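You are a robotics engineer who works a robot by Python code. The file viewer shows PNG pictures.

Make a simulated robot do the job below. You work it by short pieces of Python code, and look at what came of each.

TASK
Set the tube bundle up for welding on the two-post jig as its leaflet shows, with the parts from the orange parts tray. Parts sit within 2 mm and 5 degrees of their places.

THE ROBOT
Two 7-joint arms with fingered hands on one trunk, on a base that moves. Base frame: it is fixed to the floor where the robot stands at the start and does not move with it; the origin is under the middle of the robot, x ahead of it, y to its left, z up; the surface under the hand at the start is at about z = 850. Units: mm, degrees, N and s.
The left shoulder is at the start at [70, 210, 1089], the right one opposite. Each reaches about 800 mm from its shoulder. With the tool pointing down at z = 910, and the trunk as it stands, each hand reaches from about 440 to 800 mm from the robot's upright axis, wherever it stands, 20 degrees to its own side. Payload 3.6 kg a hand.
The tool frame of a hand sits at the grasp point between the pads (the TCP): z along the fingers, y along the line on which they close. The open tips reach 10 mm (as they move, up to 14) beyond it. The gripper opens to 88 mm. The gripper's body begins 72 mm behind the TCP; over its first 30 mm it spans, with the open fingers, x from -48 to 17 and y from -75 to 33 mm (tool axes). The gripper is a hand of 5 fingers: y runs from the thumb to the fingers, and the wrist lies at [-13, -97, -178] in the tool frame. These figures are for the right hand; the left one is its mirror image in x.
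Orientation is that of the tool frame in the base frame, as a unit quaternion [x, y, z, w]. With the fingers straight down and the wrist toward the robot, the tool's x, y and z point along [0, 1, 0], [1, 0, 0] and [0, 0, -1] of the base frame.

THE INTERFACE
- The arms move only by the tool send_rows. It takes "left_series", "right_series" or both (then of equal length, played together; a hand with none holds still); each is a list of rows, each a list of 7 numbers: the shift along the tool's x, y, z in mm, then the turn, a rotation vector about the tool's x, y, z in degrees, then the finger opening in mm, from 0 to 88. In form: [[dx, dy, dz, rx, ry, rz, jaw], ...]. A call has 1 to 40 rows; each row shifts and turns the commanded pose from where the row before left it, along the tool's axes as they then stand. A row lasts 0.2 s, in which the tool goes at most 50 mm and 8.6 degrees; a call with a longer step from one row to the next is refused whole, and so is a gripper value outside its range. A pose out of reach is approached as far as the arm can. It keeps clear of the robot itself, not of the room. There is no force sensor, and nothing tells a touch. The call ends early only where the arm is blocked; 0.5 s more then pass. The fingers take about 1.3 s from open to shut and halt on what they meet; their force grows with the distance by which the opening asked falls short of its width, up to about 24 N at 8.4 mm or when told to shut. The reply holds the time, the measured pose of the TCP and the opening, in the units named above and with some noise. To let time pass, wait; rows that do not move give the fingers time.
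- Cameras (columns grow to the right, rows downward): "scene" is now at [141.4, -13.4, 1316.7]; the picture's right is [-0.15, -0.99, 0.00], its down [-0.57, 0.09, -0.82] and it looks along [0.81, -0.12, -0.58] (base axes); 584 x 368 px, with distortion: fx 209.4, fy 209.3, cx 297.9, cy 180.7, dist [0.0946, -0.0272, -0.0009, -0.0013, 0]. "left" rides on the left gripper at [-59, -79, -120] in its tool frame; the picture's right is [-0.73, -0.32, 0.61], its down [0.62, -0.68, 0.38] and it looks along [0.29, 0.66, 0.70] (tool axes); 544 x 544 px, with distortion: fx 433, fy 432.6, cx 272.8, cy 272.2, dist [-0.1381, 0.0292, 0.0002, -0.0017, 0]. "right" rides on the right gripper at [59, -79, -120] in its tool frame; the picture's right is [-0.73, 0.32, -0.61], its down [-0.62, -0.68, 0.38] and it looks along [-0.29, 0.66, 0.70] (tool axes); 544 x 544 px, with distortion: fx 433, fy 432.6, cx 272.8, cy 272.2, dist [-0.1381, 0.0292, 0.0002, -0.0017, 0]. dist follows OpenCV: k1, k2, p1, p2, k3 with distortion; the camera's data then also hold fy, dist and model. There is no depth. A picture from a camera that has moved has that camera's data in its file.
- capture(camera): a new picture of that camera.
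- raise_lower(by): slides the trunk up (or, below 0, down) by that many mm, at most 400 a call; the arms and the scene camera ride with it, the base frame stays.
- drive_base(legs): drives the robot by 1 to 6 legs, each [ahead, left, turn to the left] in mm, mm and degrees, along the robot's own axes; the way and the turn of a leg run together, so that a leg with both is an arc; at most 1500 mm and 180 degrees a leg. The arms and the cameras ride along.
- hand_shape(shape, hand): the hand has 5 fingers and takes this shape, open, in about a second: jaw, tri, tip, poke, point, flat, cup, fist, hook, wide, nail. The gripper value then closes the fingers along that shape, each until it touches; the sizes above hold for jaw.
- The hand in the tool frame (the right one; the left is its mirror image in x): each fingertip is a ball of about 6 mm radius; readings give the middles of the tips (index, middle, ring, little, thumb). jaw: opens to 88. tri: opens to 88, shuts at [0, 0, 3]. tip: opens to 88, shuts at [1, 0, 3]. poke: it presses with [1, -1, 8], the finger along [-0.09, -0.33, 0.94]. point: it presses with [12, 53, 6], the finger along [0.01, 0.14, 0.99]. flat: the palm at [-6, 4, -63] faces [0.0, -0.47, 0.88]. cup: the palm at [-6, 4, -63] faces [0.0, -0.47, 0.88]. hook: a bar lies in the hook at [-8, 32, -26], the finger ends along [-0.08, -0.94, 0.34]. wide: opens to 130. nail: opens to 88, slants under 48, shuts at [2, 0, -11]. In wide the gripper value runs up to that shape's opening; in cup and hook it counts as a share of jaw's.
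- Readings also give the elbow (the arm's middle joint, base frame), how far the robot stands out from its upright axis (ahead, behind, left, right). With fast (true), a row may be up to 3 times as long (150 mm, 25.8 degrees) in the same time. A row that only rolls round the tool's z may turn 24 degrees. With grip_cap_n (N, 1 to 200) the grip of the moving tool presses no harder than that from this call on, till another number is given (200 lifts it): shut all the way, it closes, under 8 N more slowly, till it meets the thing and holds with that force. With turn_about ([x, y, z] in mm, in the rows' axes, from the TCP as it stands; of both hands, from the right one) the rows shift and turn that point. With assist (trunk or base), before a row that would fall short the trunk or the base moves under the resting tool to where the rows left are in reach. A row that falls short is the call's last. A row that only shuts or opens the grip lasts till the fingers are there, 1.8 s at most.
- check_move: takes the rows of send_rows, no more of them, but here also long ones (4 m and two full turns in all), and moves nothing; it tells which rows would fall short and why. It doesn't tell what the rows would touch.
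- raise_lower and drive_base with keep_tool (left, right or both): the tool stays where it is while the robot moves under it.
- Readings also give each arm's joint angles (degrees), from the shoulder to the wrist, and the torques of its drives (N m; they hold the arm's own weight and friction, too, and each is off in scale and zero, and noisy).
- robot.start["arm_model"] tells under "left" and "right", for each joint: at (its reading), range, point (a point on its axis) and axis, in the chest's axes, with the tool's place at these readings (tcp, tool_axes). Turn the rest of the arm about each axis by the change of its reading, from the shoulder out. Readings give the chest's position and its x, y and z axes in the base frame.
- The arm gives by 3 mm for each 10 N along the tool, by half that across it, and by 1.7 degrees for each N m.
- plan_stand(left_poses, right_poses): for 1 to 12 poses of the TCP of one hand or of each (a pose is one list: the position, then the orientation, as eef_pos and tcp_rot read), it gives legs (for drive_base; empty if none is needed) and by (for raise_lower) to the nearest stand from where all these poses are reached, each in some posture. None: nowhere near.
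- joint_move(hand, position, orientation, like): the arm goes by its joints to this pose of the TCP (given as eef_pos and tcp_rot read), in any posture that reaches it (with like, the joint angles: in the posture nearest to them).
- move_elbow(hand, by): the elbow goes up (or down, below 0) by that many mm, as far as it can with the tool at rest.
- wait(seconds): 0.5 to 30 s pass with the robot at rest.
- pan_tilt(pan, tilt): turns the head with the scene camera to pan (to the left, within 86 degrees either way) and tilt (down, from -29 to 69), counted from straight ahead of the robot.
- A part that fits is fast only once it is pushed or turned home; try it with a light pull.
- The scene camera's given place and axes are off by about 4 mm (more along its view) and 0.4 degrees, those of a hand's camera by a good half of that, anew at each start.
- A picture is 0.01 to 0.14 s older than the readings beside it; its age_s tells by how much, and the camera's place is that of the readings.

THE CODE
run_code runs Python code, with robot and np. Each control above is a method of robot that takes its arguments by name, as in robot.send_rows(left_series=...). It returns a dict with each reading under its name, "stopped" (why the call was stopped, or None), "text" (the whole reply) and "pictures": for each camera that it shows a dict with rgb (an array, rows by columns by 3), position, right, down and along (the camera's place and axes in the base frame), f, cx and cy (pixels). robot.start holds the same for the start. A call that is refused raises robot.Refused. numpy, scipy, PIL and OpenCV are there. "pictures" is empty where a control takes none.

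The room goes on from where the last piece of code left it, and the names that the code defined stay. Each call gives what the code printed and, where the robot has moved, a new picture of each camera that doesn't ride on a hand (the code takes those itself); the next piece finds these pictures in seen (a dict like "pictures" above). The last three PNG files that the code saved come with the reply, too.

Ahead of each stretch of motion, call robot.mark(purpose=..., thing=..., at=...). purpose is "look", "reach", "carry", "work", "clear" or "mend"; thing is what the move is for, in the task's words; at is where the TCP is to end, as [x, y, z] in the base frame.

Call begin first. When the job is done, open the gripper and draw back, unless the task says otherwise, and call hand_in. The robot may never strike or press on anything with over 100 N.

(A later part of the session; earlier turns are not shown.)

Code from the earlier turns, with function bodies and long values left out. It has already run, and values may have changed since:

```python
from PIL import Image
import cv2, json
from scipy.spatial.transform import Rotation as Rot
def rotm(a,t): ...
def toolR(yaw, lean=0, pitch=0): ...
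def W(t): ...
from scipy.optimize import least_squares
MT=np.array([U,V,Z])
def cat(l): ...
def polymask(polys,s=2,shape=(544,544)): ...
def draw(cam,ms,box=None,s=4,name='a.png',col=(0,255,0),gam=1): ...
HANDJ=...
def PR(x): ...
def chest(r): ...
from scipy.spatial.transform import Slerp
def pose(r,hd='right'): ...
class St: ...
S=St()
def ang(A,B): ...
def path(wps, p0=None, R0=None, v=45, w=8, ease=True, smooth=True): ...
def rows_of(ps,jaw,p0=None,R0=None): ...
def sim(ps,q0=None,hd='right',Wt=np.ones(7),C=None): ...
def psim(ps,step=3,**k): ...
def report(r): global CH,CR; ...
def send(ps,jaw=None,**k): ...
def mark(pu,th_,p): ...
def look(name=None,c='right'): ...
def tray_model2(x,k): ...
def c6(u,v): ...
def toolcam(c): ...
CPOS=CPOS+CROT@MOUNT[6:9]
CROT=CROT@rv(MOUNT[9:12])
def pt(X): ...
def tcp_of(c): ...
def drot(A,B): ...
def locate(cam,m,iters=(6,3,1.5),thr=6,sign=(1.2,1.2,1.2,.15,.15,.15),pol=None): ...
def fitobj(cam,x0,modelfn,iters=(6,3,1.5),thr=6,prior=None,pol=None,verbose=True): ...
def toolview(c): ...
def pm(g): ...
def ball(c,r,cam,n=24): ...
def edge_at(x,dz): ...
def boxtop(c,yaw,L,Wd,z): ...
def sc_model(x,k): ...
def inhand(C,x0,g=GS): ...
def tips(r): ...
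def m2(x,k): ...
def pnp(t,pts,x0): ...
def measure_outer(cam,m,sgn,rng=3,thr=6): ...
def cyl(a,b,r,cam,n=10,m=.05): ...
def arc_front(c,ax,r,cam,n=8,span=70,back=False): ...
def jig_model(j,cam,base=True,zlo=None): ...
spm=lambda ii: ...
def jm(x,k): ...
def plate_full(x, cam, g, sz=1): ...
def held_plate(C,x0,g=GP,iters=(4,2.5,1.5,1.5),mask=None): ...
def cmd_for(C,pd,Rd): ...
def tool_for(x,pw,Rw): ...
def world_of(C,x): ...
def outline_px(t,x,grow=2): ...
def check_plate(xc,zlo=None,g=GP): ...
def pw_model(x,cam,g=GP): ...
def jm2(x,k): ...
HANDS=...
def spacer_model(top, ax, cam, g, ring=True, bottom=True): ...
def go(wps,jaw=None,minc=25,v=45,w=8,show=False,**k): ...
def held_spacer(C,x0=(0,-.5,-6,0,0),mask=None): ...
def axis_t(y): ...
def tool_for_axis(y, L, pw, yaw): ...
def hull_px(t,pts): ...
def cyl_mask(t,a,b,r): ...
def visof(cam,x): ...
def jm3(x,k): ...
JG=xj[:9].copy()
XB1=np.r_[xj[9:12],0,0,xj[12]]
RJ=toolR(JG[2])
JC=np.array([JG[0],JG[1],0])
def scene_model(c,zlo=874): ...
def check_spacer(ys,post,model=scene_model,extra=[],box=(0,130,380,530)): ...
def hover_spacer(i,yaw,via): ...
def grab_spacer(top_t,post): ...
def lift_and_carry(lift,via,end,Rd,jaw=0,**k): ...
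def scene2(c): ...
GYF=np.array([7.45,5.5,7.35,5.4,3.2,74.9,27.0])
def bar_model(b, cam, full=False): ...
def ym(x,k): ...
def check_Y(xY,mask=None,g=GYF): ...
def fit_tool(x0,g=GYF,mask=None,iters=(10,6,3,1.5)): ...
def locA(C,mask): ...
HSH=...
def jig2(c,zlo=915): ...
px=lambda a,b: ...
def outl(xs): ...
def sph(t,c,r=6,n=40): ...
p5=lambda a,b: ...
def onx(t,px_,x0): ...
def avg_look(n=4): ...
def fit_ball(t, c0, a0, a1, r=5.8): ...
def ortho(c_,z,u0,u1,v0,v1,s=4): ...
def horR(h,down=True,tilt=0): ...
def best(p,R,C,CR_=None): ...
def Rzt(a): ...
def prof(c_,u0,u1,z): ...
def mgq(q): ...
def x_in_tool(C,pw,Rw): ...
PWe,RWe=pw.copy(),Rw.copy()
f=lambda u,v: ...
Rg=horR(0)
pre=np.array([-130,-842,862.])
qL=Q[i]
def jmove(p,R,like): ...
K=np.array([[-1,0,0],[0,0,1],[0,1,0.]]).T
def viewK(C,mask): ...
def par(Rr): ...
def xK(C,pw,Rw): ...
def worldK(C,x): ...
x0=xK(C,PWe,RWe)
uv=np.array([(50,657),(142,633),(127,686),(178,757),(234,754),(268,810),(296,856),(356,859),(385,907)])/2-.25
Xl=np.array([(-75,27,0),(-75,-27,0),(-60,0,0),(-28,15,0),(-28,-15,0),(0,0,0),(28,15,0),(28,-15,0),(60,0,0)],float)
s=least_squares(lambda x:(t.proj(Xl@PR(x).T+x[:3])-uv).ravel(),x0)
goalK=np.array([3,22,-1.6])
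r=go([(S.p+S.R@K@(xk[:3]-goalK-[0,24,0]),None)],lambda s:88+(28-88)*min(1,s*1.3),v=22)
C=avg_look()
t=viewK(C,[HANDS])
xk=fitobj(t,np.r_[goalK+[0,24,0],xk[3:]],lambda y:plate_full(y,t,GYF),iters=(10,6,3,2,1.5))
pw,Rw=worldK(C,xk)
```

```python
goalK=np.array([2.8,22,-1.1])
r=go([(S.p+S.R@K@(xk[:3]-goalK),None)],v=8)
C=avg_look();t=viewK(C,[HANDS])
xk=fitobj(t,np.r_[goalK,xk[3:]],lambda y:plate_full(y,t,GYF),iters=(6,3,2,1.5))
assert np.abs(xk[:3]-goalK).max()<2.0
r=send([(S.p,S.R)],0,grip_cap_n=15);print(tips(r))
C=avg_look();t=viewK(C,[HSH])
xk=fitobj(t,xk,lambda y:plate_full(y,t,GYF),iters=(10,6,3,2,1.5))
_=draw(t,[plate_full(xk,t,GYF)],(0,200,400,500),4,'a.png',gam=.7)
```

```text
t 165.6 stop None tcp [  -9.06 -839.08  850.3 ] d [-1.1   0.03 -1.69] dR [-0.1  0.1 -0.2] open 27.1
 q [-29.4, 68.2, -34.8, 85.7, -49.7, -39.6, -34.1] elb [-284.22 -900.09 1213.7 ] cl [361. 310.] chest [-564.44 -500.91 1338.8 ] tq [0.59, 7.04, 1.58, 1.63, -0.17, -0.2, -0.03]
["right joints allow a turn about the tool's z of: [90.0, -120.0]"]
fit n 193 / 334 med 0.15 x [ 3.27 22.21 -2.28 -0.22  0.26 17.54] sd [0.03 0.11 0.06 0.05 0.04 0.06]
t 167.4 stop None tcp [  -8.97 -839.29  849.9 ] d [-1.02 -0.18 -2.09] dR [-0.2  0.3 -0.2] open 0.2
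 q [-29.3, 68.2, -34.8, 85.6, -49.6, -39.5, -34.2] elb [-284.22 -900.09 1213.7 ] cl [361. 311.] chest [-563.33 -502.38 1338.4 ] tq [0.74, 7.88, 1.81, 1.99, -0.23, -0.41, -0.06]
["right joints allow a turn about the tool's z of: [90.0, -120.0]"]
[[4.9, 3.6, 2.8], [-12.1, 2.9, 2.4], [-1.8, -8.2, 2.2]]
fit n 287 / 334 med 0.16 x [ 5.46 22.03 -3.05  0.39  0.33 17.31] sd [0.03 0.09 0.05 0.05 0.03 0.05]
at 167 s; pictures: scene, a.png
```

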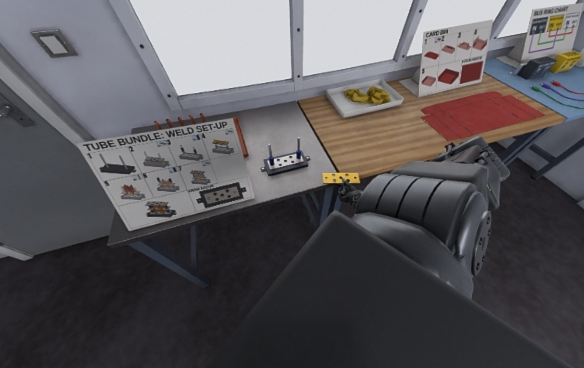

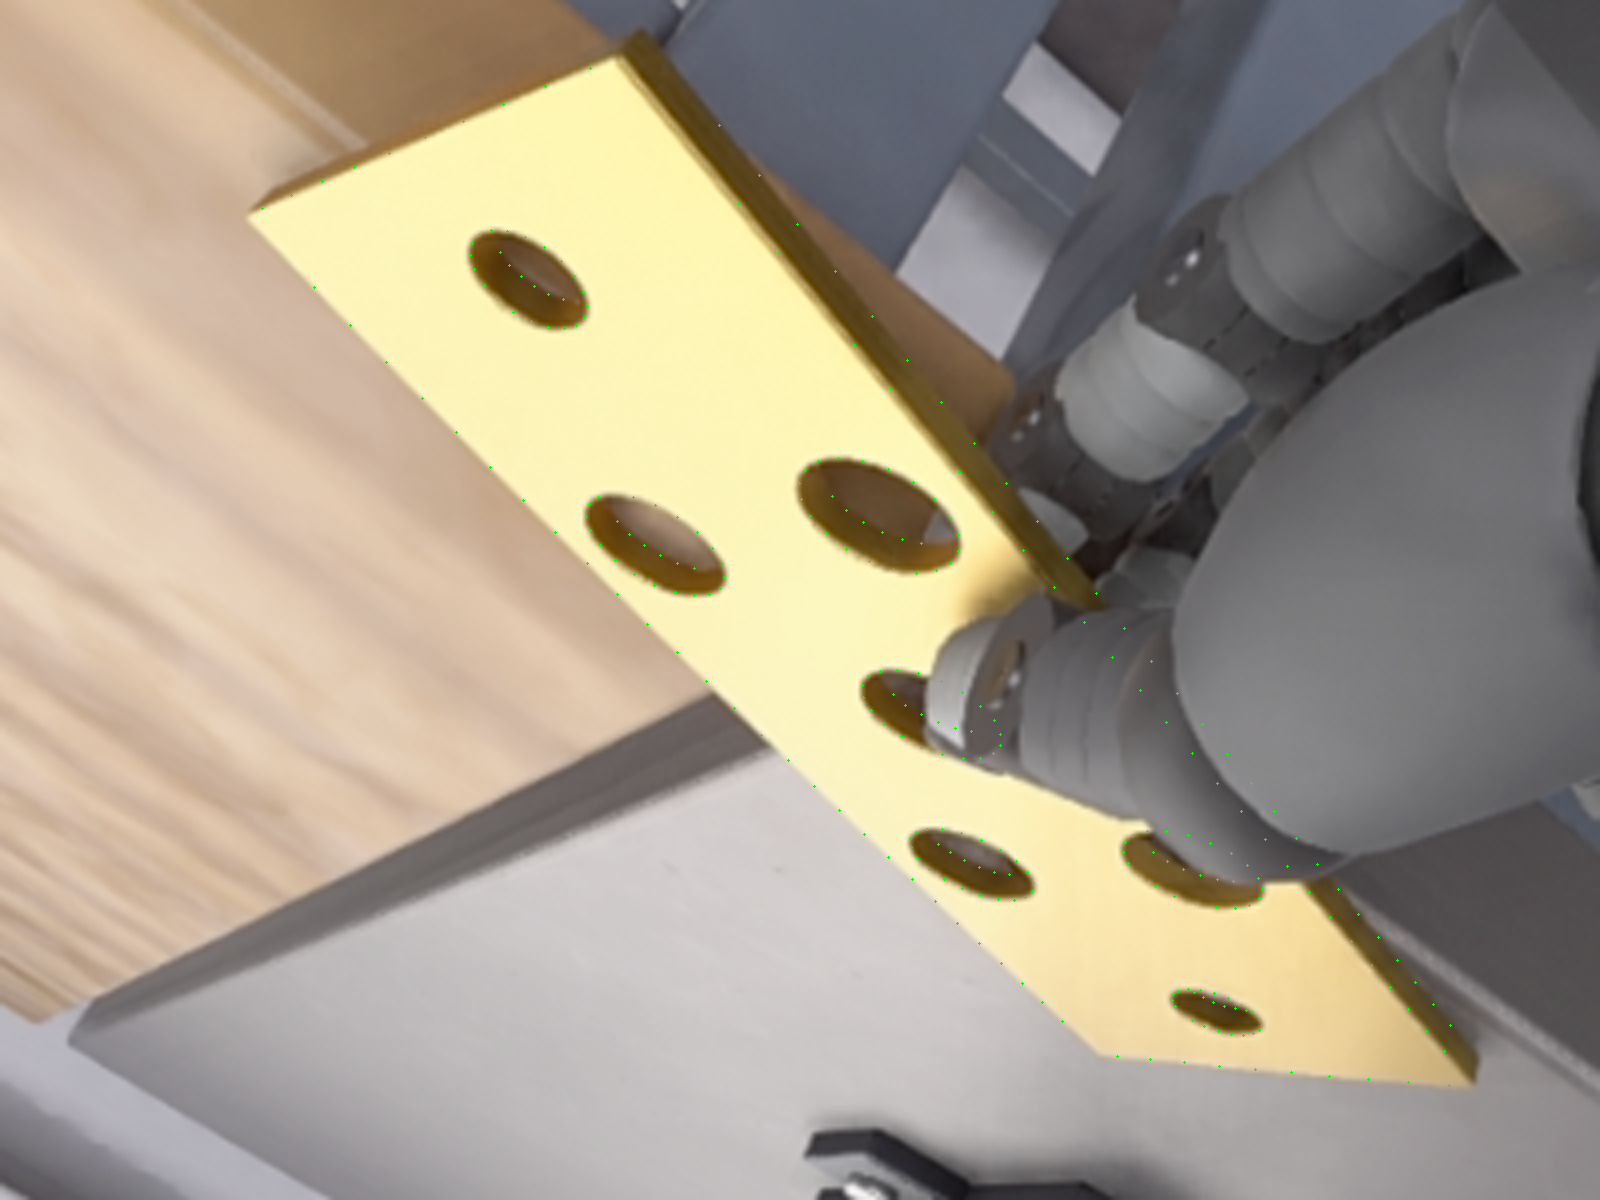

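```python
mark('carry','yellow baffle',[143,-637,913])
p0=S.p.copy()
r=go([(p0+[0,0,14],None),(p0+[1,1,30],None),(p0+[22,12,50],None)],0,v=9);print(tips(r))
C=avg_look();t=viewK(C,[HSH])
xk=fitobj(t,xk,lambda y:plate_full(y,t,GYF),iters=(14,10,6,3,2,1.5))
_=draw(t,[plate_full(xk,t,GYF)],None,2,'a.png',gam=.7)
```

```text
t 169.9 stop None tcp [  13.6  -827.36  901.7 ] d [-0.44 -0.25 -0.29] dR [-0.2  0.3 -0.2] open 0.2
 q [-32.6, 79.1, -32.8, 96.0, -39.2, -42.9, -36.7] elb [-257.96 -904.53 1262.6 ] cl [355. 298.] chest [-563.04 -502.35 1338.4 ] tq [1.91, 8.41, 2.51, 1.41, -0.39, -0.48, 0.03]
["right joints allow a turn about the tool's z of: [110.0, -140.0]"]
[[3.3, 3.5, 3.7], [-10.5, 3.0, 3.0], [-1.8, -8.2, 2.2]]
fit n 295 / 334 med 0.2 x [ 6.89 22.02 -1.25  8.03  3.42 13.89] sd [0.03 0.09 0.06 0.05 0.04 0.06]
at 170 s; pictures: scene, a.png
```

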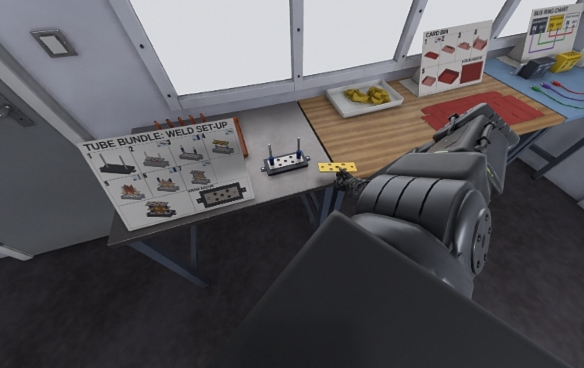

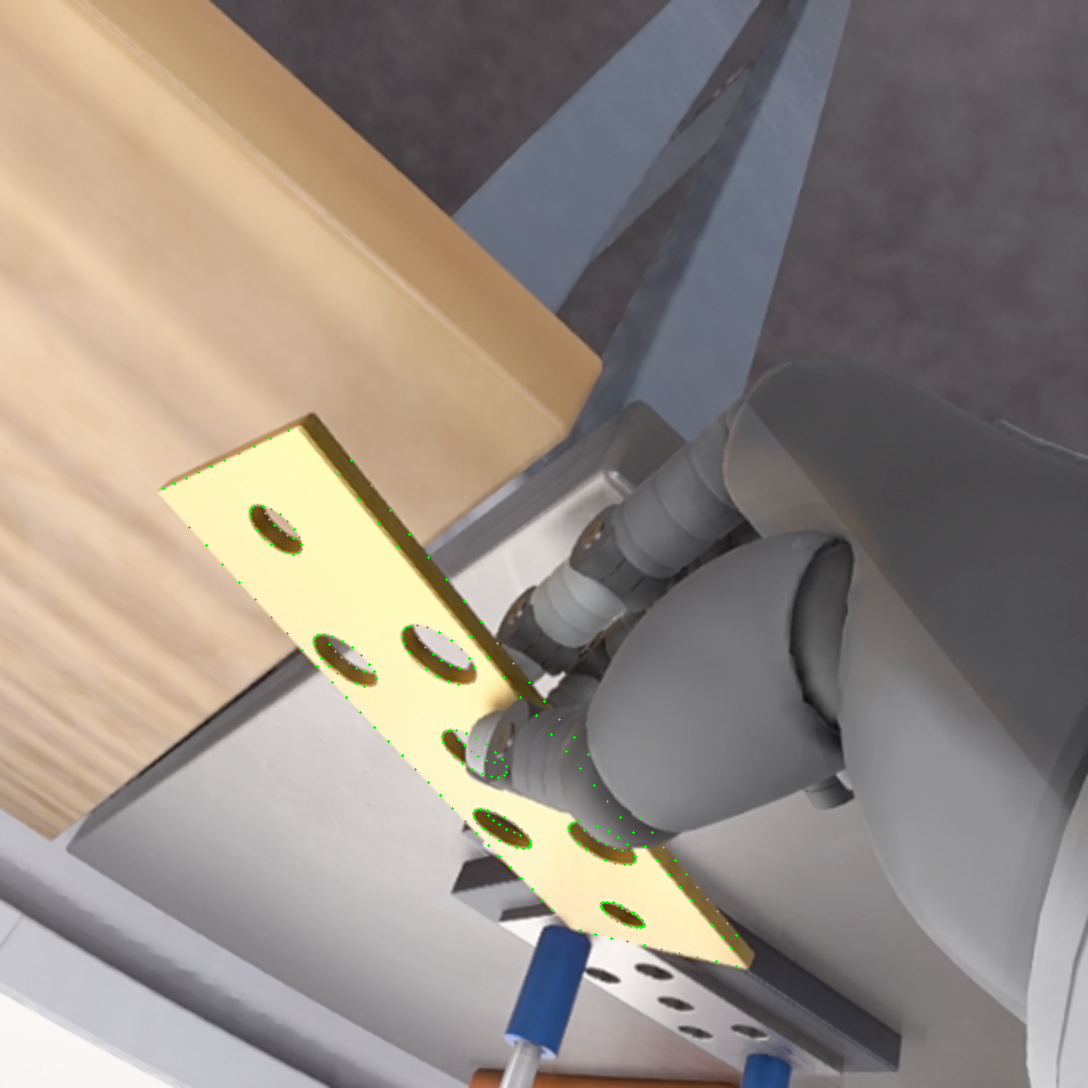

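```python
def toolK(xk,pw,Rw):
    Rk=Rw@PR(xk).T;return np.array(pw)-Rk@xk[:3],Rk@K.T
pH,RH=toolK(xk,JC+[-4,0,1003],RJ);print(pH,drot(RH,horR(0)))
o3=np.array([1.5,0,0])
sl=Slerp([0,1],Rot.from_matrix([S.R,RH]))
wps=[((50,-790,965),sl(.4).as_matrix()),((95,-715,1003),sl(.8).as_matrix()),(pH+o3,RH)]
ps=path(wps,v=24,w=4)
for p,R in ps:
    cs=np.array([p+R@K@(xk[:3]+PR(xk)@[a,b,3]) for a in(75,-75) for b in(27,-27)]);print(np.round(p),'u',np.round([cs[:,0].min(),cs[:,0].max()]),'v',np.round([cs[:,1].min(),cs[:,1].max()]),'zmin',np.round(cs[:,2].min()))
psim(ps+path([(pH+[0,0,-90],RH)],p0=pH,R0=RH),3)
r=go(wps,0,v=24,w=4);print(tips(r))
C=avg_look();t=viewK(C,[HSH])
xk=fitobj(t,xk,lambda y:plate_full(y,t,GYF),iters=(14,10,6,3,2,1.5))
pv,Rv=tcp_of(C);m=plate_full(xk,t,GYF)
_=draw(C,[jig_model(JG,C,zlo=915),m[0]@(Rv@K).T+pv],None,2,'a.png',gam=.7)
```

```text
[ 138.16 -649.42  999.73] [-4.35 -7.59 14.32]
[  19. -823.  912.] u [-3. 84.] v [-895. -737.] zmin 903.0
[  29. -814.  932.] u [ 9. 92.] v [-885. -728.] zmin 924.0
[  39. -803.  950.] u [ 21. 100.] v [-873. -716.] zmin 943.0
[  51. -789.  966.] u [ 34. 109.] v [-858. -702.] zmin 960.0
[  62. -773.  979.] u [ 47. 118.] v [-840. -685.] zmin 974.0
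[  72. -754.  991.] u [ 59. 126.] v [-821. -667.] zmin 987.0
[  83. -735.  999.] u [ 71. 135.] v [-801. -647.] zmin 997.0
[  95. -715. 1003.] u [ 85. 145.] v [-779. -627.] zmin 1001.0
[ 108. -695. 1003.] u [ 99. 157.] v [-759. -607.] zmin 1002.0
[ 122. -675. 1002.] u [114. 169.] v [-738. -588.] zmin 1002.0
[ 136. -655. 1001.] u [128. 182.] v [-718. -568.] zmin 1001.0
[ 140. -649. 1000.] u [131. 187.] v [-712. -562.] zmin 1000.0
0 [  19. -823.  912.] [-33.  81. -32.  97. -39. -43. -36.] err 0.0 cl [354. 295.] elb [-247. -907. 1271.]
3 [  51. -789.  966.] [-32.  90. -31. 104. -35. -45. -39.] err 0.0 cl [336. 265.] elb [-221. -898. 1311.]
6 [  83. -735.  999.] [-26.  87. -25. 107. -26. -42. -57.] err 0.0 cl [296. 212.] elb [-222. -898. 1302.]
9 [ 122. -675. 1002.] [ -8.  73. -28. 102. -15. -38. -85.] err 0.0 cl [235. 155.] elb [-231. -884. 1232.]
12 [ 138. -649.  984.] [  0.  65. -32.  95. -14. -36. -93.] err 0.0 cl [202. 125.] elb [-228. -862. 1195.]
15 [ 138. -649.  910.] [  1.  52. -31.  80. -28. -28. -89.] err 0.0 cl [179. 120.] elb [-245. -827. 1140.]
min clearance [179. 120.] max err 0.1
t 173.0 stop None tcp [ 140.29 -647.51  999.6 ] d [ 0.63  1.9  -0.13] dR [ 0.3  0.2 -0. ] open 0.2
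 q [0.5, 68.0, -31.7, 97.9, -11.8, -37.1, -92.8] elb [-226.7  -866.27 1209.7 ] cl [208. 126.] chest [-563.48 -501.32 1338.7 ] tq [8.09, 8.64, 4.18, 2.32, -0.51, -0.25, 0.04]
["right joints allow a turn about the tool's z of: [150.0, -160.0]"]
[[5.0, 3.1, 2.6], [-6.8, 5.5, 5.0], [-3.8, -6.0, 1.0]]
fit n 110 / 334 med 0.78 x [ 7.23 17.19 -4.61 11.06  1.91 14.34] sd [0.12 0.25 0.15 0.1  0.09 0.14]
at 173 s; pictures: scene, a.png
```

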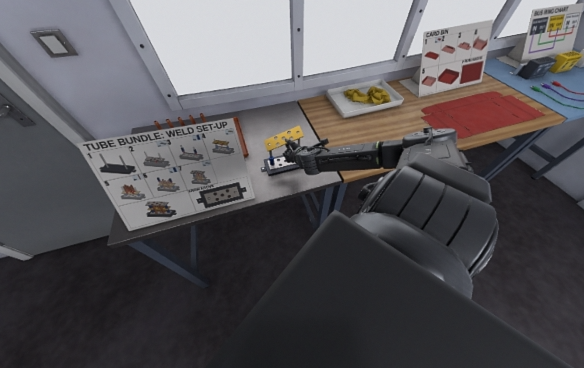

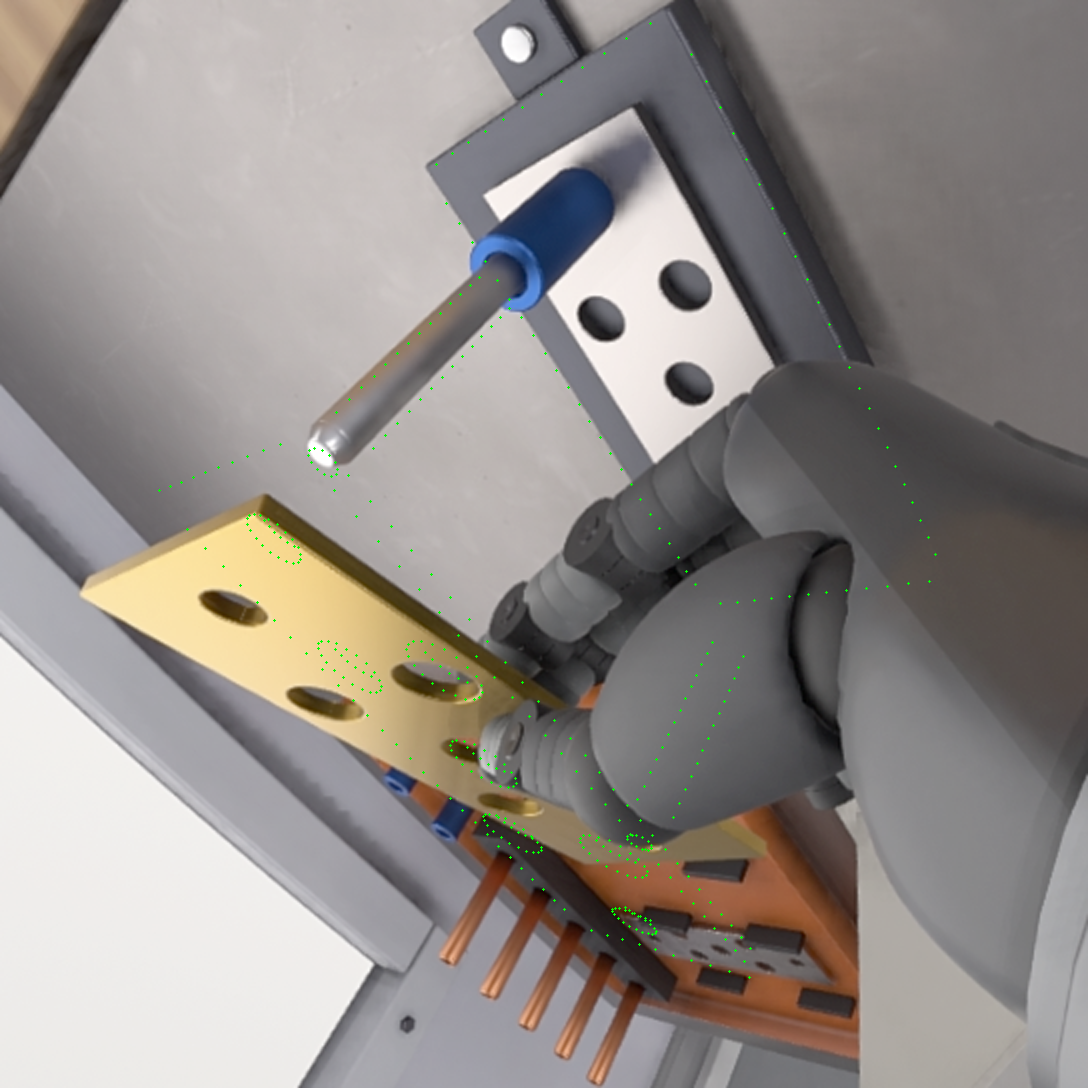

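```python
uv=np.array([(84,596),(262,511),(233,608),(325,703),(437,682),(511,803),(768,853)])/2-.25
Xl=np.array([(-75,27,0),(-75,-27,0),(-60,0,0),(-28,15,0),(-28,-15,0),(28,15,0),(75,-27,0)],float)
s=least_squares(lambda x:(t.proj(Xl@PR(x).T+x[:3])-uv).ravel(),xk);print(s.x,np.abs(s.fun).max())
HSK=[(238,372),(244,358),(262,350),(282,352),(278,350),(240,322),(248,300),(280,262),(298,250),(360,200),(376,184),(420,176),(544,200),(544,544),(490,490),(425,402),(400,405),(345,418),(322,426),(290,412),(262,400),(245,392)]
t=viewK(C,[HSK]);t.vis=[0,1,1,0]
xk=fitobj(t,s.x,lambda y:plate_full(y,t,GYF),iters=(4,3,2,1.5))
def outK(t,x):
    cs=np.array([x[:3]+PR(x)@[a,b,c] for a in(76,-76) for b in(28,-28) for c in(-.5,4)]);return cv2.convexHull(t.proj(cs).astype('f4'))[:,0].tolist()
def jig3(c):
    c.vis=visof(c,XB1);return cat([jig_model(JG,c,zlo=916),pw_model(XB1,c)])
SPM=[(234,135),(245,115),(285,82),(308,100),(272,152),(250,152)]
C.mask=polymask([HSK,outK(t,xk)])
locate(C,jig3,thr=4,iters=(8,5,3,2,1.5),sign=(3,3,3,.3,.3,.3))
pw,Rw=worldK(C,xk);print('plate',pw-JC,'rot',drot(Rw,RJ))
for s_ in(60,-60):print('  hole-post',(pw+Rw@[s_,0,3.2])-(JC+RJ@[s_,0,0]))
pv,Rv=tcp_of(C);m=plate_full(xk,t,GYF)
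_=draw(C,[jig3(C),m[0]@(Rv@K).T+pv],None,2,'a.png',gam=.7)
sc=robot.capture(camera='scene')['pictures']['scene'];im=sc['rgb'][110:190,240:350];Image.fromarray(cv2.resize(im,None,fx=10,fy=10,interpolation=cv2.INTER_CUBIC)).save('c.png')
```

```text
[  7.9   22.34   0.14  -2.4  -13.52  14.61] 1.8793827087605166
fit n 242 / 334 med 0.16 x [  7.16  21.11  -0.99  -1.87 -13.55  14.92] sd [0.04 0.13 0.07 0.04 0.03 0.07]
locate n 182 med 0.15 d [-0.08  1.72  0.13 -0.01  0.09  0.08] | tcp [ 138.97 -646.46  998.84] off [-0.69  2.96 -0.89] [0.29 0.36 0.04]
plate [  -4.08    2.97 1001.67] rot [-16.53  -9.56  -1.86]
  hole-post [ -0.23  -0.44 981.74]
  hole-post [  -6.93    4.56 1015.55]
at 173 s; pictures: a.png, c.png
```

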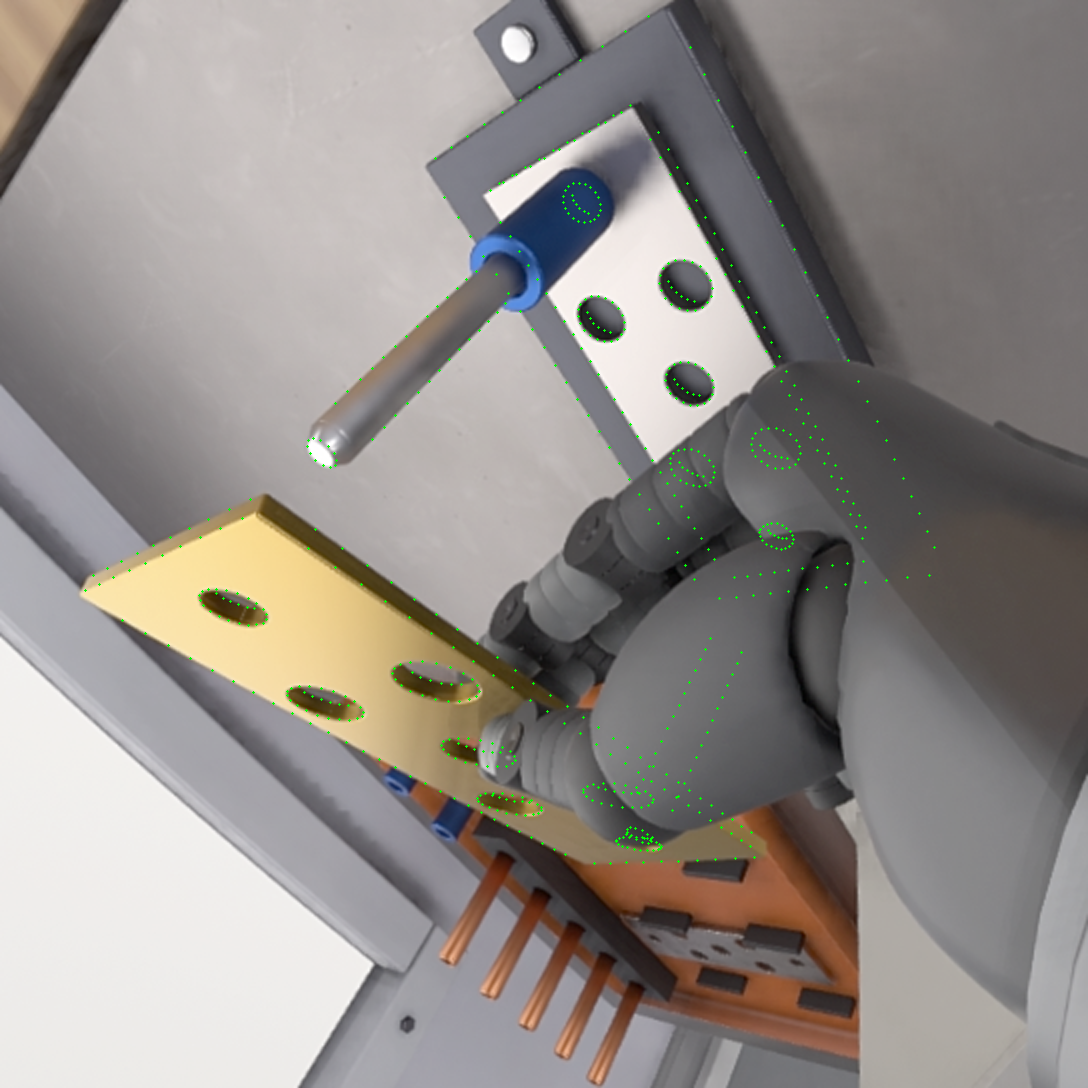

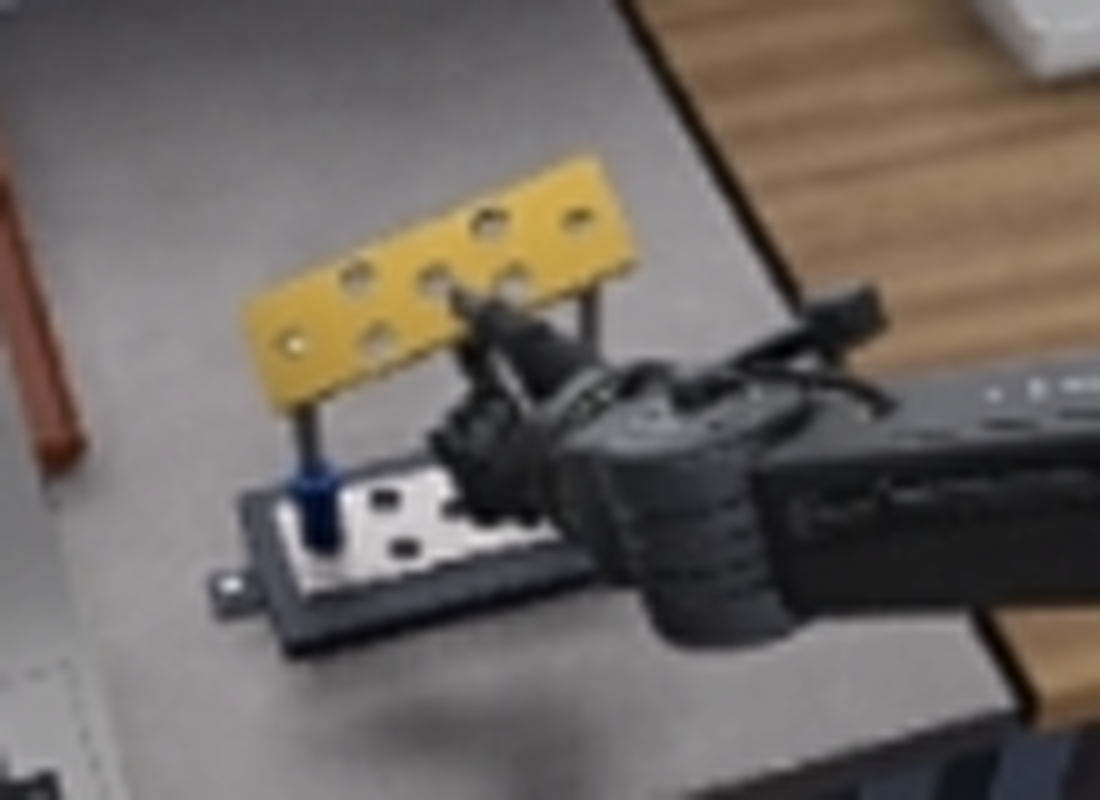

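```python
def cmdK(C,xk,pw,Rw): return cmd_for(C,*toolK(xk,pw,Rw))
def checkK(xk,iters=(8,5,3,2,1.5),extra=[]):
    C=avg_look();t=viewK(C,[HSK]+extra);t.vis=[0,1,1,0]
    xk=fitobj(t,xk,lambda y:plate_full(y,t,GYF),iters=iters)
    C.mask=polymask([HSK,outK(t,xk)]);locate(C,jig3,thr=4,iters=(8,5,3,2,1.5),sign=(3,3,3,.3,.3,.3))
    pw,Rw=worldK(C,xk);print('plate',pw-JC,'rot',drot(Rw,RJ))
    for s_ in(60,-60):print('  hole-post',(pw+Rw@[s_,0,3.2])-(JC+RJ@[s_,0,0]))
    pv,Rv=tcp_of(C);m=plate_full(xk,t,GYF)
    _=draw(C,[jig3(C),m[0]@(Rv@K).T+pv],None,2,'a.png',gam=.7);return C,xk,pw,Rw
hl=np.array([60,0,3.2]);piv0=pw+Rw@hl;piv1=JC+RJ@[60,0,0]+[0,0,981.3]
R1=rotm([1,0,0],np.radians(-4))@RJ;sl=Slerp([0,1],Rot.from_matrix([Rw,R1]))
ps=[]
for s in(.06,.2,.38,.56,.74,.88,.97,1):
    Rs_=sl(s).as_matrix();ps.append(cmdK(C,xk,piv0+(piv1-piv0)*s-Rs_@hl,Rs_))
psim(ps,2)
r=send(ps,0);print(tips(r))
C,xk,pw,Rw=checkK(xk,iters=(14,10,6,3,2,1.5))
```

```text
0 [ 140. -650.  999.] [  1.  68. -32.  97. -11. -36. -93.] err 0.1 cl [208. 127.] elb [-224. -866. 1210.]
2 [ 141. -651.  995.] [  1.  69. -32.  96.  -7. -32. -92.] err 0.0 cl [212. 129.] elb [-222. -868. 1216.]
4 [ 143. -652.  991.] [  2.  71. -33.  95.  -1. -27. -91.] err 0.0 cl [216. 127.] elb [-220. -870. 1223.]
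6 [ 144. -652.  988.] [  2.  72. -33.  94.   2. -24. -91.] err 0.0 cl [219. 125.] elb [-218. -871. 1227.]
7 [ 144. -652.  987.] [  2.  72. -34.  94.   3. -23. -91.] err 0.0 cl [219. 125.] elb [-218. -871. 1228.]
min clearance [208. 125.] max err 0.1
t 175.4 stop None tcp [ 144.09 -650.61  985.8 ] d [ 0.46  1.33 -1.36] dR [-0.3  0.   0.1] open 0.2
 q [2.4, 72.0, -33.8, 94.1, 2.4, -23.0, -90.4] elb [-217.87 -871.79 1231.7 ] cl [220. 125.] chest [-563.42 -501.25 1338.7 ] tq [8.06, 8.81, 4.01, 2.45, -0.31, 0.21, -0.03]
["right joints allow a turn about the tool's z of: [310.0, -170.0]"]
[[4.1, 2.9, 3.8], [-4.6, 3.8, 4.4], [0.1, -8.0, 2.1]]
fit n 269 / 334 med 0.21 x [ 4.07 21.28 -1.96  1.06 -7.33 15.28] sd [0.03 0.12 0.07 0.04 0.03 0.06]
locate n 191 med 0.16 d [-1.16  1.71 -0.75  0.07  0.14  0.08] | tcp [ 143.69 -650.87  986.43] off [ 0.06  1.06 -0.73] [-0.35  0.27  0.24]
plate [  1.72  -4.49 989.21] rot [ 1.55  2.93 -0.06]
  hole-post [  1.66  -4.42 987.66]
  hole-post [  1.46  -4.38 984.36]
at 175 s; pictures: scene, a.png
```

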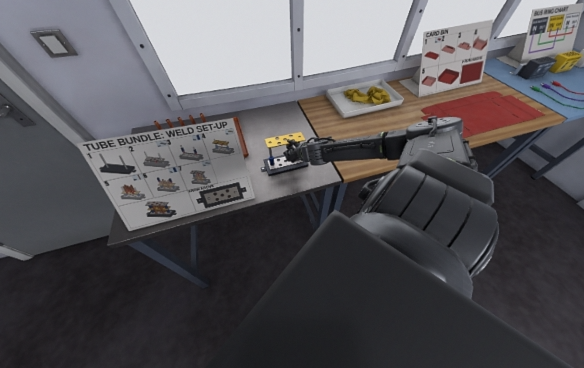

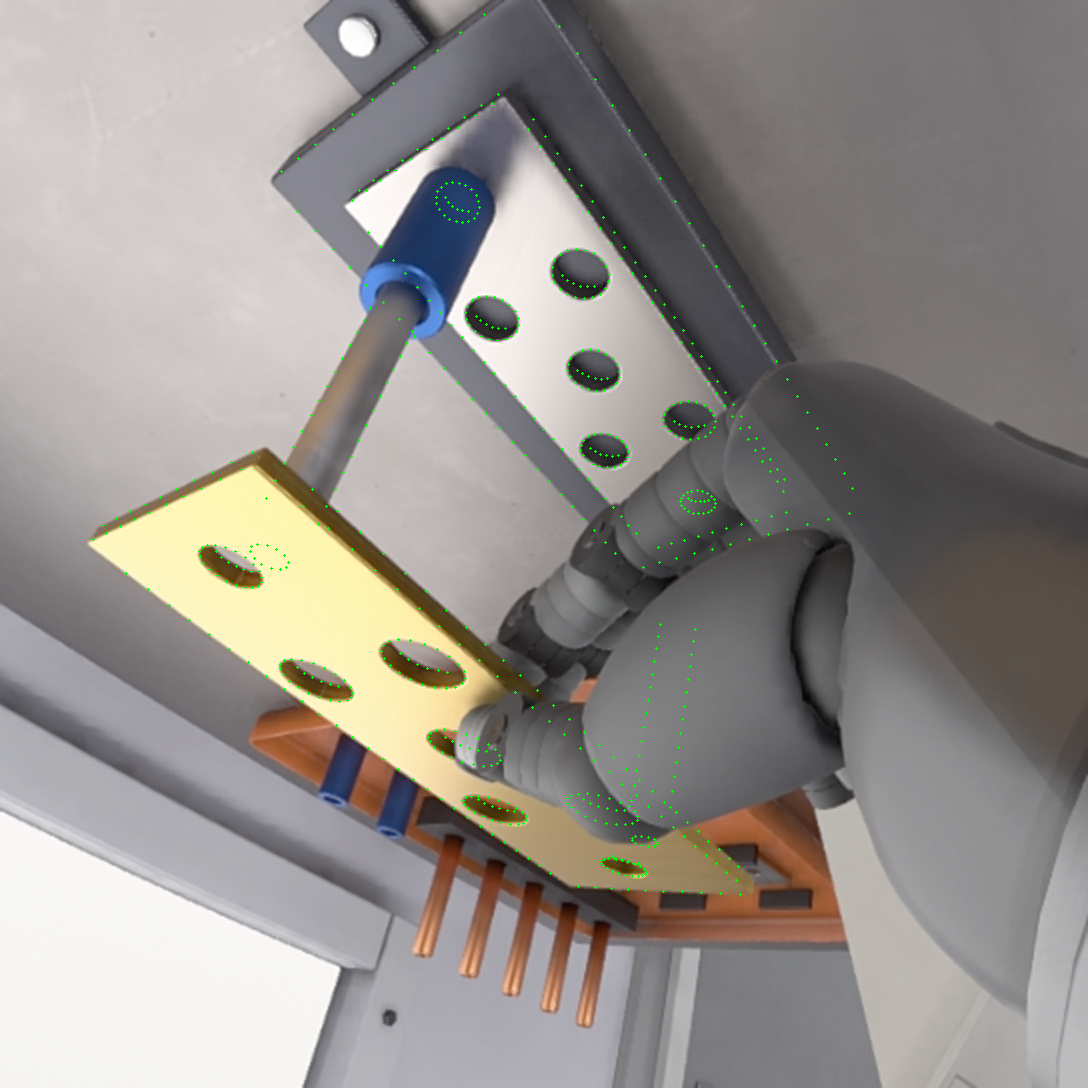

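```python
p1,R1=cmdK(C,xk,JC+[0,0,988.3],RJ)
r=go([(p1,R1)],0,v=2.5,w=1.5);print(tips(r))
C,xk,pw,Rw=checkK(xk,iters=(10,6,3,2,1.5))
```

```text
t 177.4 stop None tcp [ 141.63 -648.26  985.2 ] d [-0.45 -0.7  -0.31] dR [0.1 0.2 0.2] open 0.2
 q [-0.3, 69.7, -30.8, 94.5, -4.2, -24.5, -88.5] elb [-222.74 -869.49 1217.  ] cl [217. 122.] chest [-563.61 -500.7  1338.7 ] tq [6.8, 9.36, 4.33, 1.95, -0.32, -0.11, 0.16]
["right joints allow a turn about the tool's z of: [140.0, -180.0]"]
[[7.4, 3.0, 2.9], [-4.9, 4.8, 2.8], [2.1, -7.2, 2.5]]
fit n 273 / 334 med 0.24 x [ 2.76 21.28 -1.69  3.52 -3.81 13.86] sd [0.03 0.11 0.06 0.05 0.03 0.06]
locate n 192 med 0.14 d [-0.31 -0.61  0.55 -0.33  0.19 -0.  ] | tcp [ 140.8  -647.36  985.11] off [-1.28  0.19 -0.4 ] [0.37 0.18 0.44]
plate [ -1.01  -2.04 988.34] rot [4.17 2.25 1.85]
  hole-post [ -2.99  -2.02 989.57]
  hole-post [  0.71  -1.61 980.73]
at 177 s; pictures: scene, a.png
```

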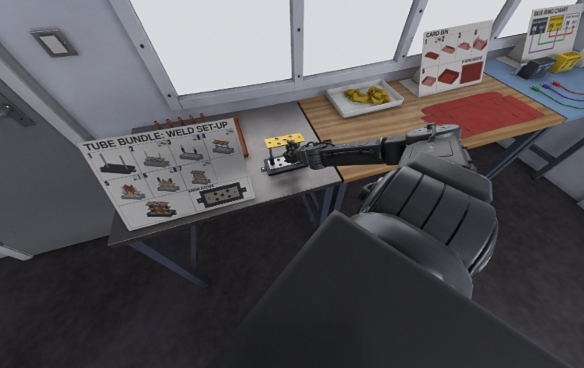

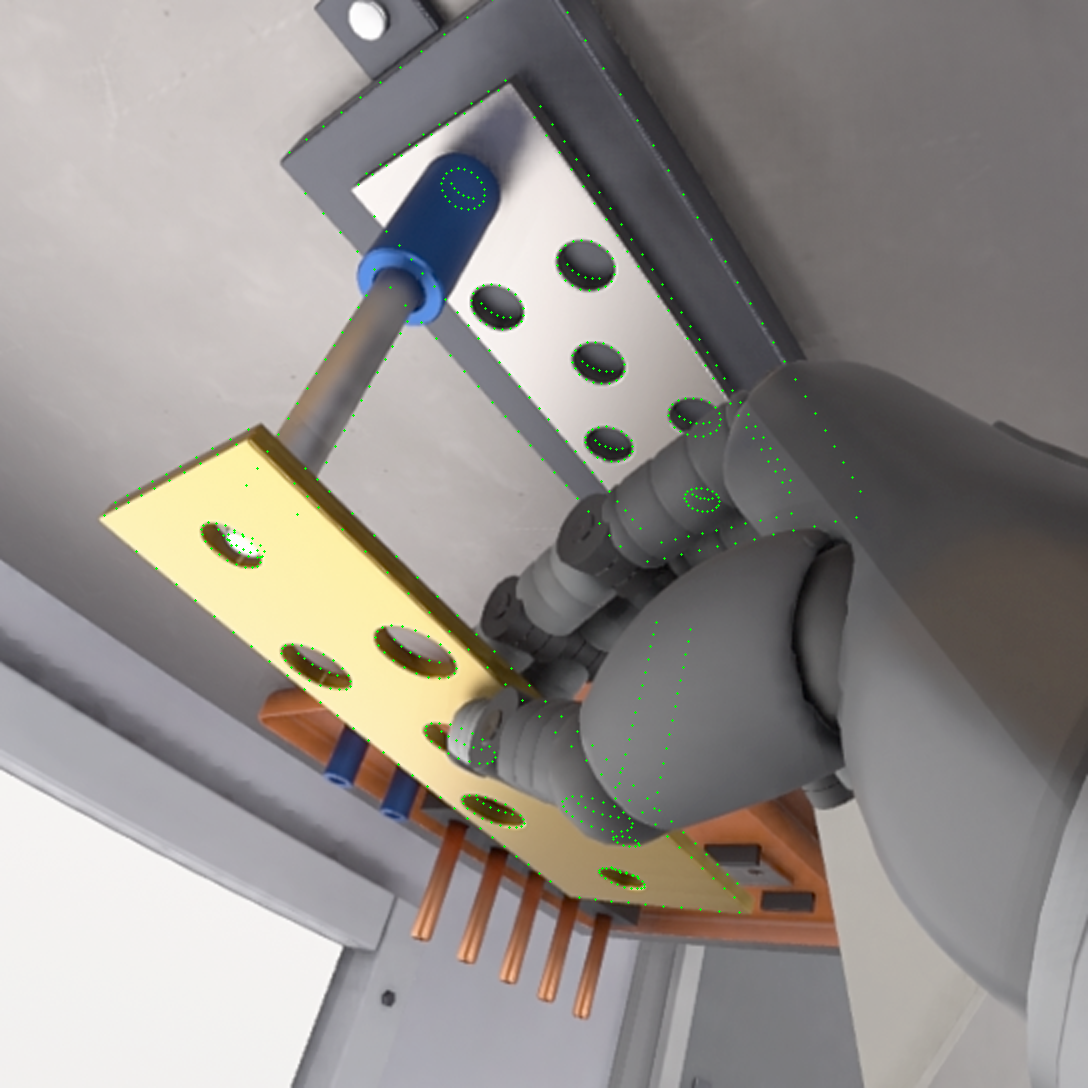

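```python
hr=np.array([-60,0,3.2])
def pl_pose(zr,tilt):
    R_=rotm([1,0,0],np.radians(tilt))@RJ;return JC+RJ@[-60,0,0]+[0,0,zr]-R_@hr,R_
wA=cmdK(C,xk,*pl_pose(979.8,3.2));wB=cmdK(C,xk,*pl_pose(977.5,0))
ps=path([wA],v=2,w=1.2,ease=False)+path([wB],p0=wA[0],R0=wA[1],v=2,w=1.2,ease=False);print(len(ps))
r=send(ps,0);print(tips(r))
C,xk,pw,Rw=checkK(xk,iters=(10,6,3,2,1.5))
```

```text
6
t 178.9 stop None tcp [ 141.05 -645.54  978.2 ] d [-1.91 -0.42  0.52] dR [0.5 0.1 0.1] open 0.2
 q [1.3, 66.0, -31.6, 93.6, -7.8, -30.1, -90.9] elb [-228.1  -859.57 1203.3 ] cl [203. 121.] chest [-563.56 -501.26 1338.7 ] tq [8.91, 8.08, 4.17, 2.97, -0.44, 0.11, -0.06]
["right joints allow a turn about the tool's z of: [130.0, -160.0]"]
[[7.5, 3.8, 4.3], [-5.6, 3.7, 2.9], [2.1, -7.2, 2.5]]
fit n 277 / 334 med 0.23 x [ 2.2  21.44 -1.54  5.52  1.1  14.28] sd [0.03 0.1  0.06 0.05 0.04 0.06]
locate n 155 med 0.17 d [ 0.71  1.32  1.96 -0.09 -0.1  -0.06] | tcp [ 142.54 -644.29  976.21] off [-0.42  0.83 -1.46] [ 0.27  0.1  -0.13]
plate [  1.22  -0.06 979.5 ] rot [ 4.84  1.92 -0.78]
  hole-post [  2.01  -0.   981.38]
  hole-post [  0.21   0.43 971.25]
at 179 s; pictures: scene, a.png
```

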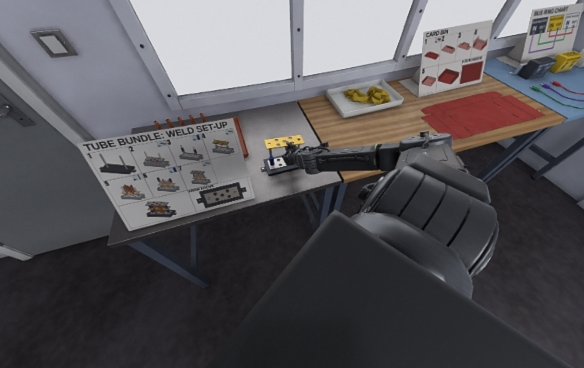

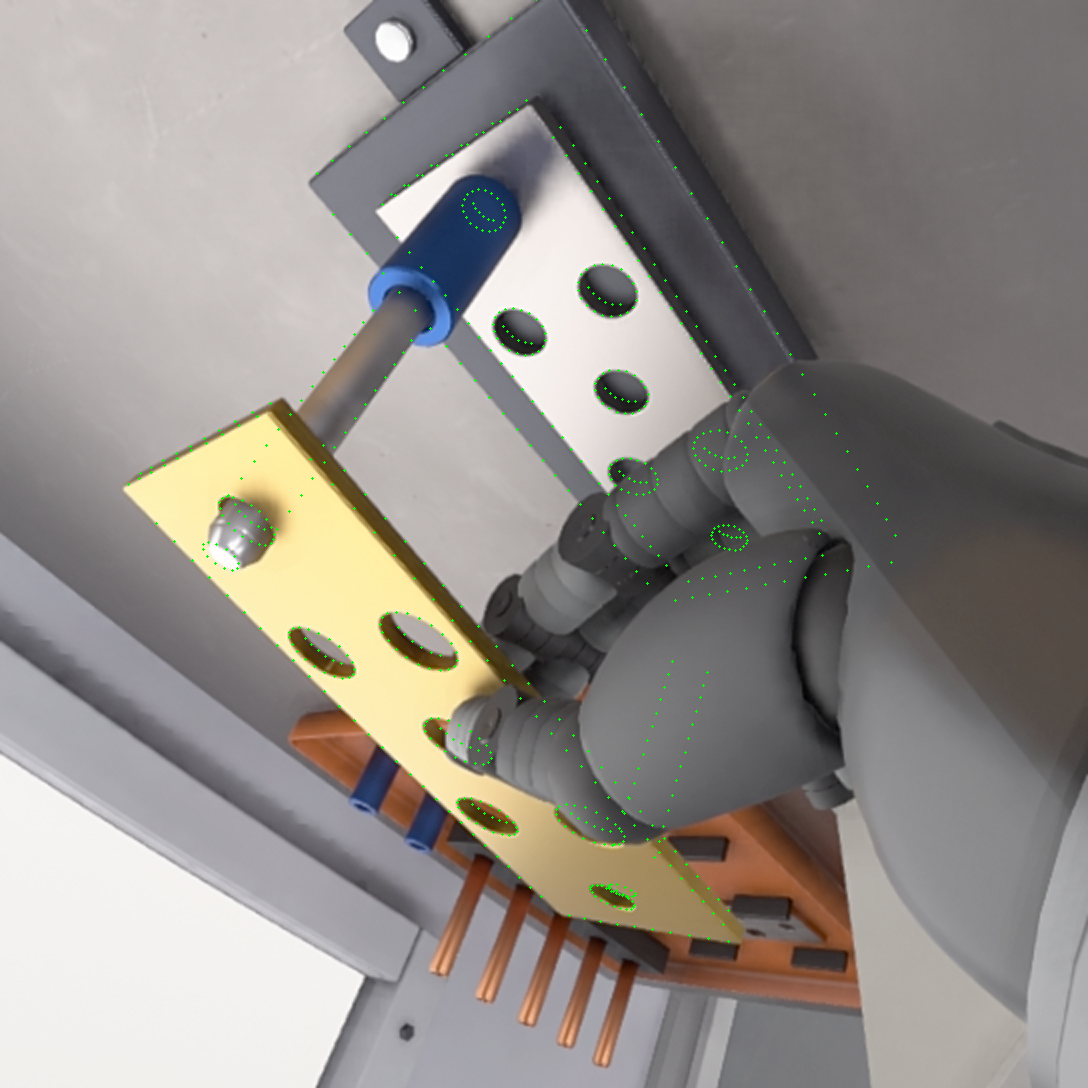

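```python
def pl_pose(zr,tilt,yaw=0):
    R_=Rzt(yaw)@rotm([1,0,0],np.radians(tilt))@RJ;return JC+RJ@[-60,0,0]+[0,0,zr]-R_@hr,R_
wA=cmdK(C,xk,*pl_pose(971.3,4.9,.4));wB=cmdK(C,xk,*pl_pose(970.5,1,.2))
ps=path([wA],v=1.2,w=.8,ease=False)+path([wB],p0=wA[0],R0=wA[1],v=2,w=1.2,ease=False);print(len(ps))
r=send(ps,0);print(tips(r))
C,xk,pw,Rw=checkK(xk,iters=(10,6,3,2,1.5))
```

```text
7
t 180.7 stop None tcp [ 142.02 -646.09  973.4 ] d [ 0.25 -0.41  0.66] dR [0.1 0.2 0.3] open 0.2
 q [1.0, 65.2, -32.1, 93.0, -11.5, -31.3, -92.4] elb [-228.35 -856.47 1196.3 ] cl [202. 123.] chest [-563.15 -500.16 1338.9 ] tq [7.47, 8.79, 3.7, 2.74, -0.39, -0.09, -0.03]
["right joints allow a turn about the tool's z of: [130.0, -140.0]"]
[[7.5, 3.8, 4.3], [-5.6, 3.7, 2.9], [2.1, -7.2, 2.5]]
fit n 266 / 334 med 0.16 x [ 2.23 21.57 -2.05  4.58  3.16 14.95] sd [0.03 0.1  0.06 0.05 0.04 0.06]
locate n 156 med 0.2 d [-0.17 -0.16  0.06 -0.32  0.05 -0.06] | tcp [ 140.85 -645.65  972.04] off [-0.93  0.03 -0.69] [0.41 0.13 0.38]
plate [ -0.71  -0.64 976.03] rot [ 3.26 -0.88  0.14]
  hole-post [ -0.83  -0.55 976.24]
  hole-post [ -0.49  -0.36 969.43]
at 181 s; pictures: scene, a.png
```

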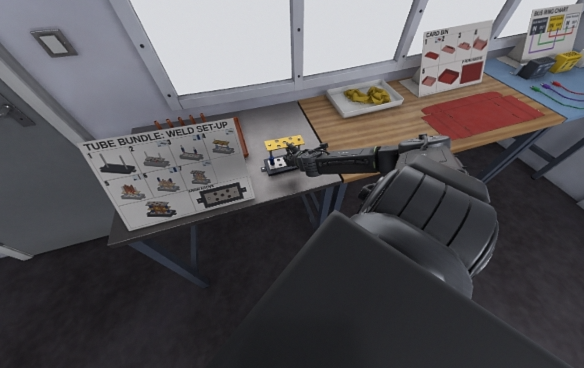

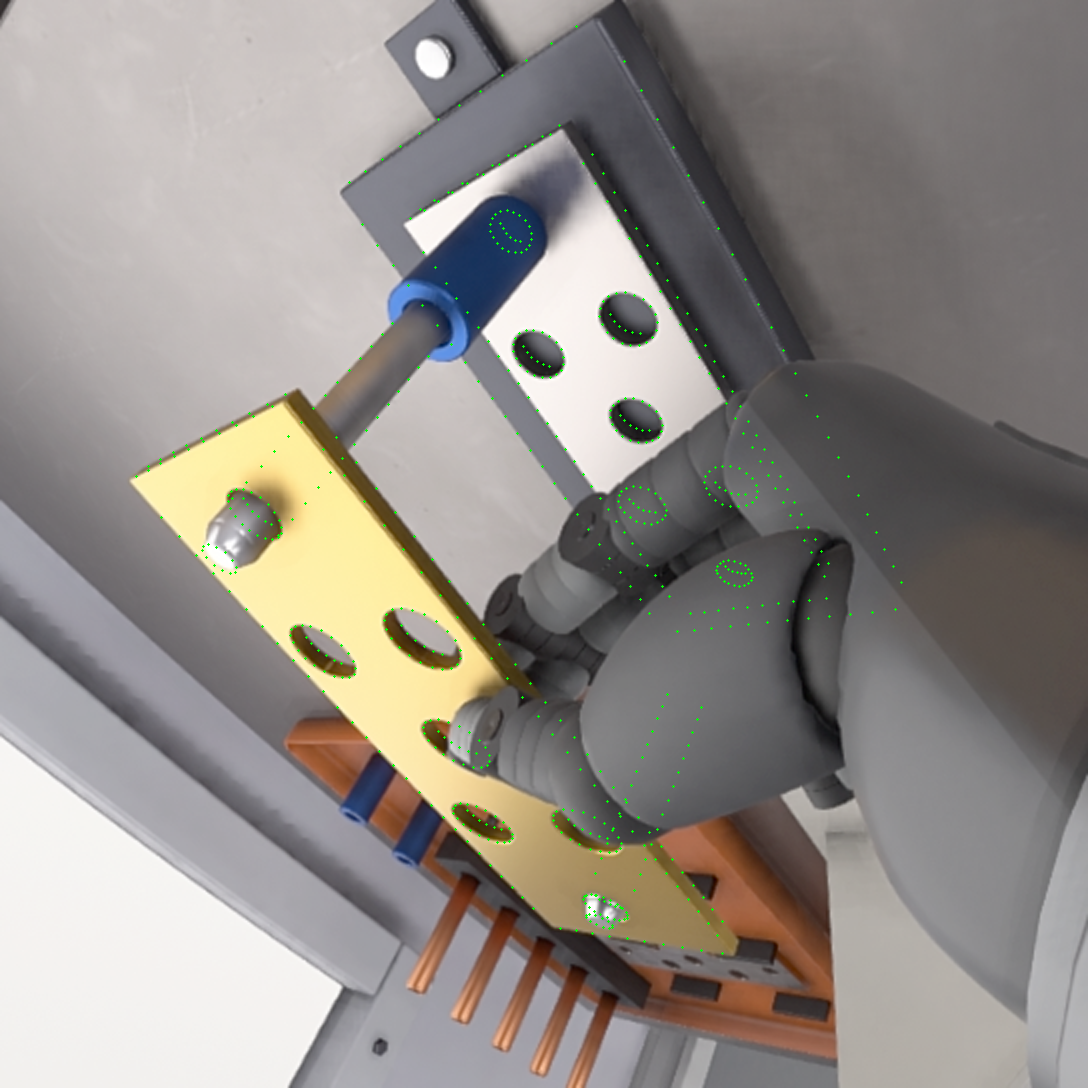

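```python
w1=cmdK(C,xk,JC+[0,0,969],RJ);w2=cmdK(C,xk,JC+[0,0,945],RJ)
r=go([w1,w2],0,v=6,w=1.5);print(tips(r))
C,xk,pw,Rw=checkK(xk,iters=(10,6,3,2,1.5))
```

```text
t 182.8 stop None tcp [ 142.55 -646.55  943.3 ] d [ 0.15 -1.34  0.84] dR [-0.1  0.1  0. ] open 0.2
 q [3.9, 61.0, -35.2, 87.7, -12.6, -31.6, -95.8] elb [-227.64 -846.2  1177.6 ] cl [188. 120.] chest [-563.4  -500.61 1338.9 ] tq [8.94, 7.76, 3.91, 3.05, -0.49, 0.06, -0.06]
["right joints allow a turn about the tool's z of: [110.0, -130.0]"]
[[7.5, 3.8, 4.3], [-5.0, 3.9, 4.4], [0.9, -7.4, 2.4]]
fit n 255 / 334 med 0.21 x [ 2.15 21.61 -1.27  4.61 -0.31 14.63] sd [0.03 0.1  0.06 0.05 0.04 0.06]
locate n 154 med 0.18 d [-1.38  1.27  0.25 -0.01 -0.    0.1 ] | tcp [ 141.87 -645.12  942.03] off [-0.53  0.09 -0.43] [0.08 0.24 0.03]
plate [  0.57  -0.15 944.42] rot [-3.82  0.1  -0.15]
  hole-post [  0.71  -0.49 937.23]
  hole-post [  0.41  -0.23 945.23]
at 183 s; pictures: scene, a.png
```

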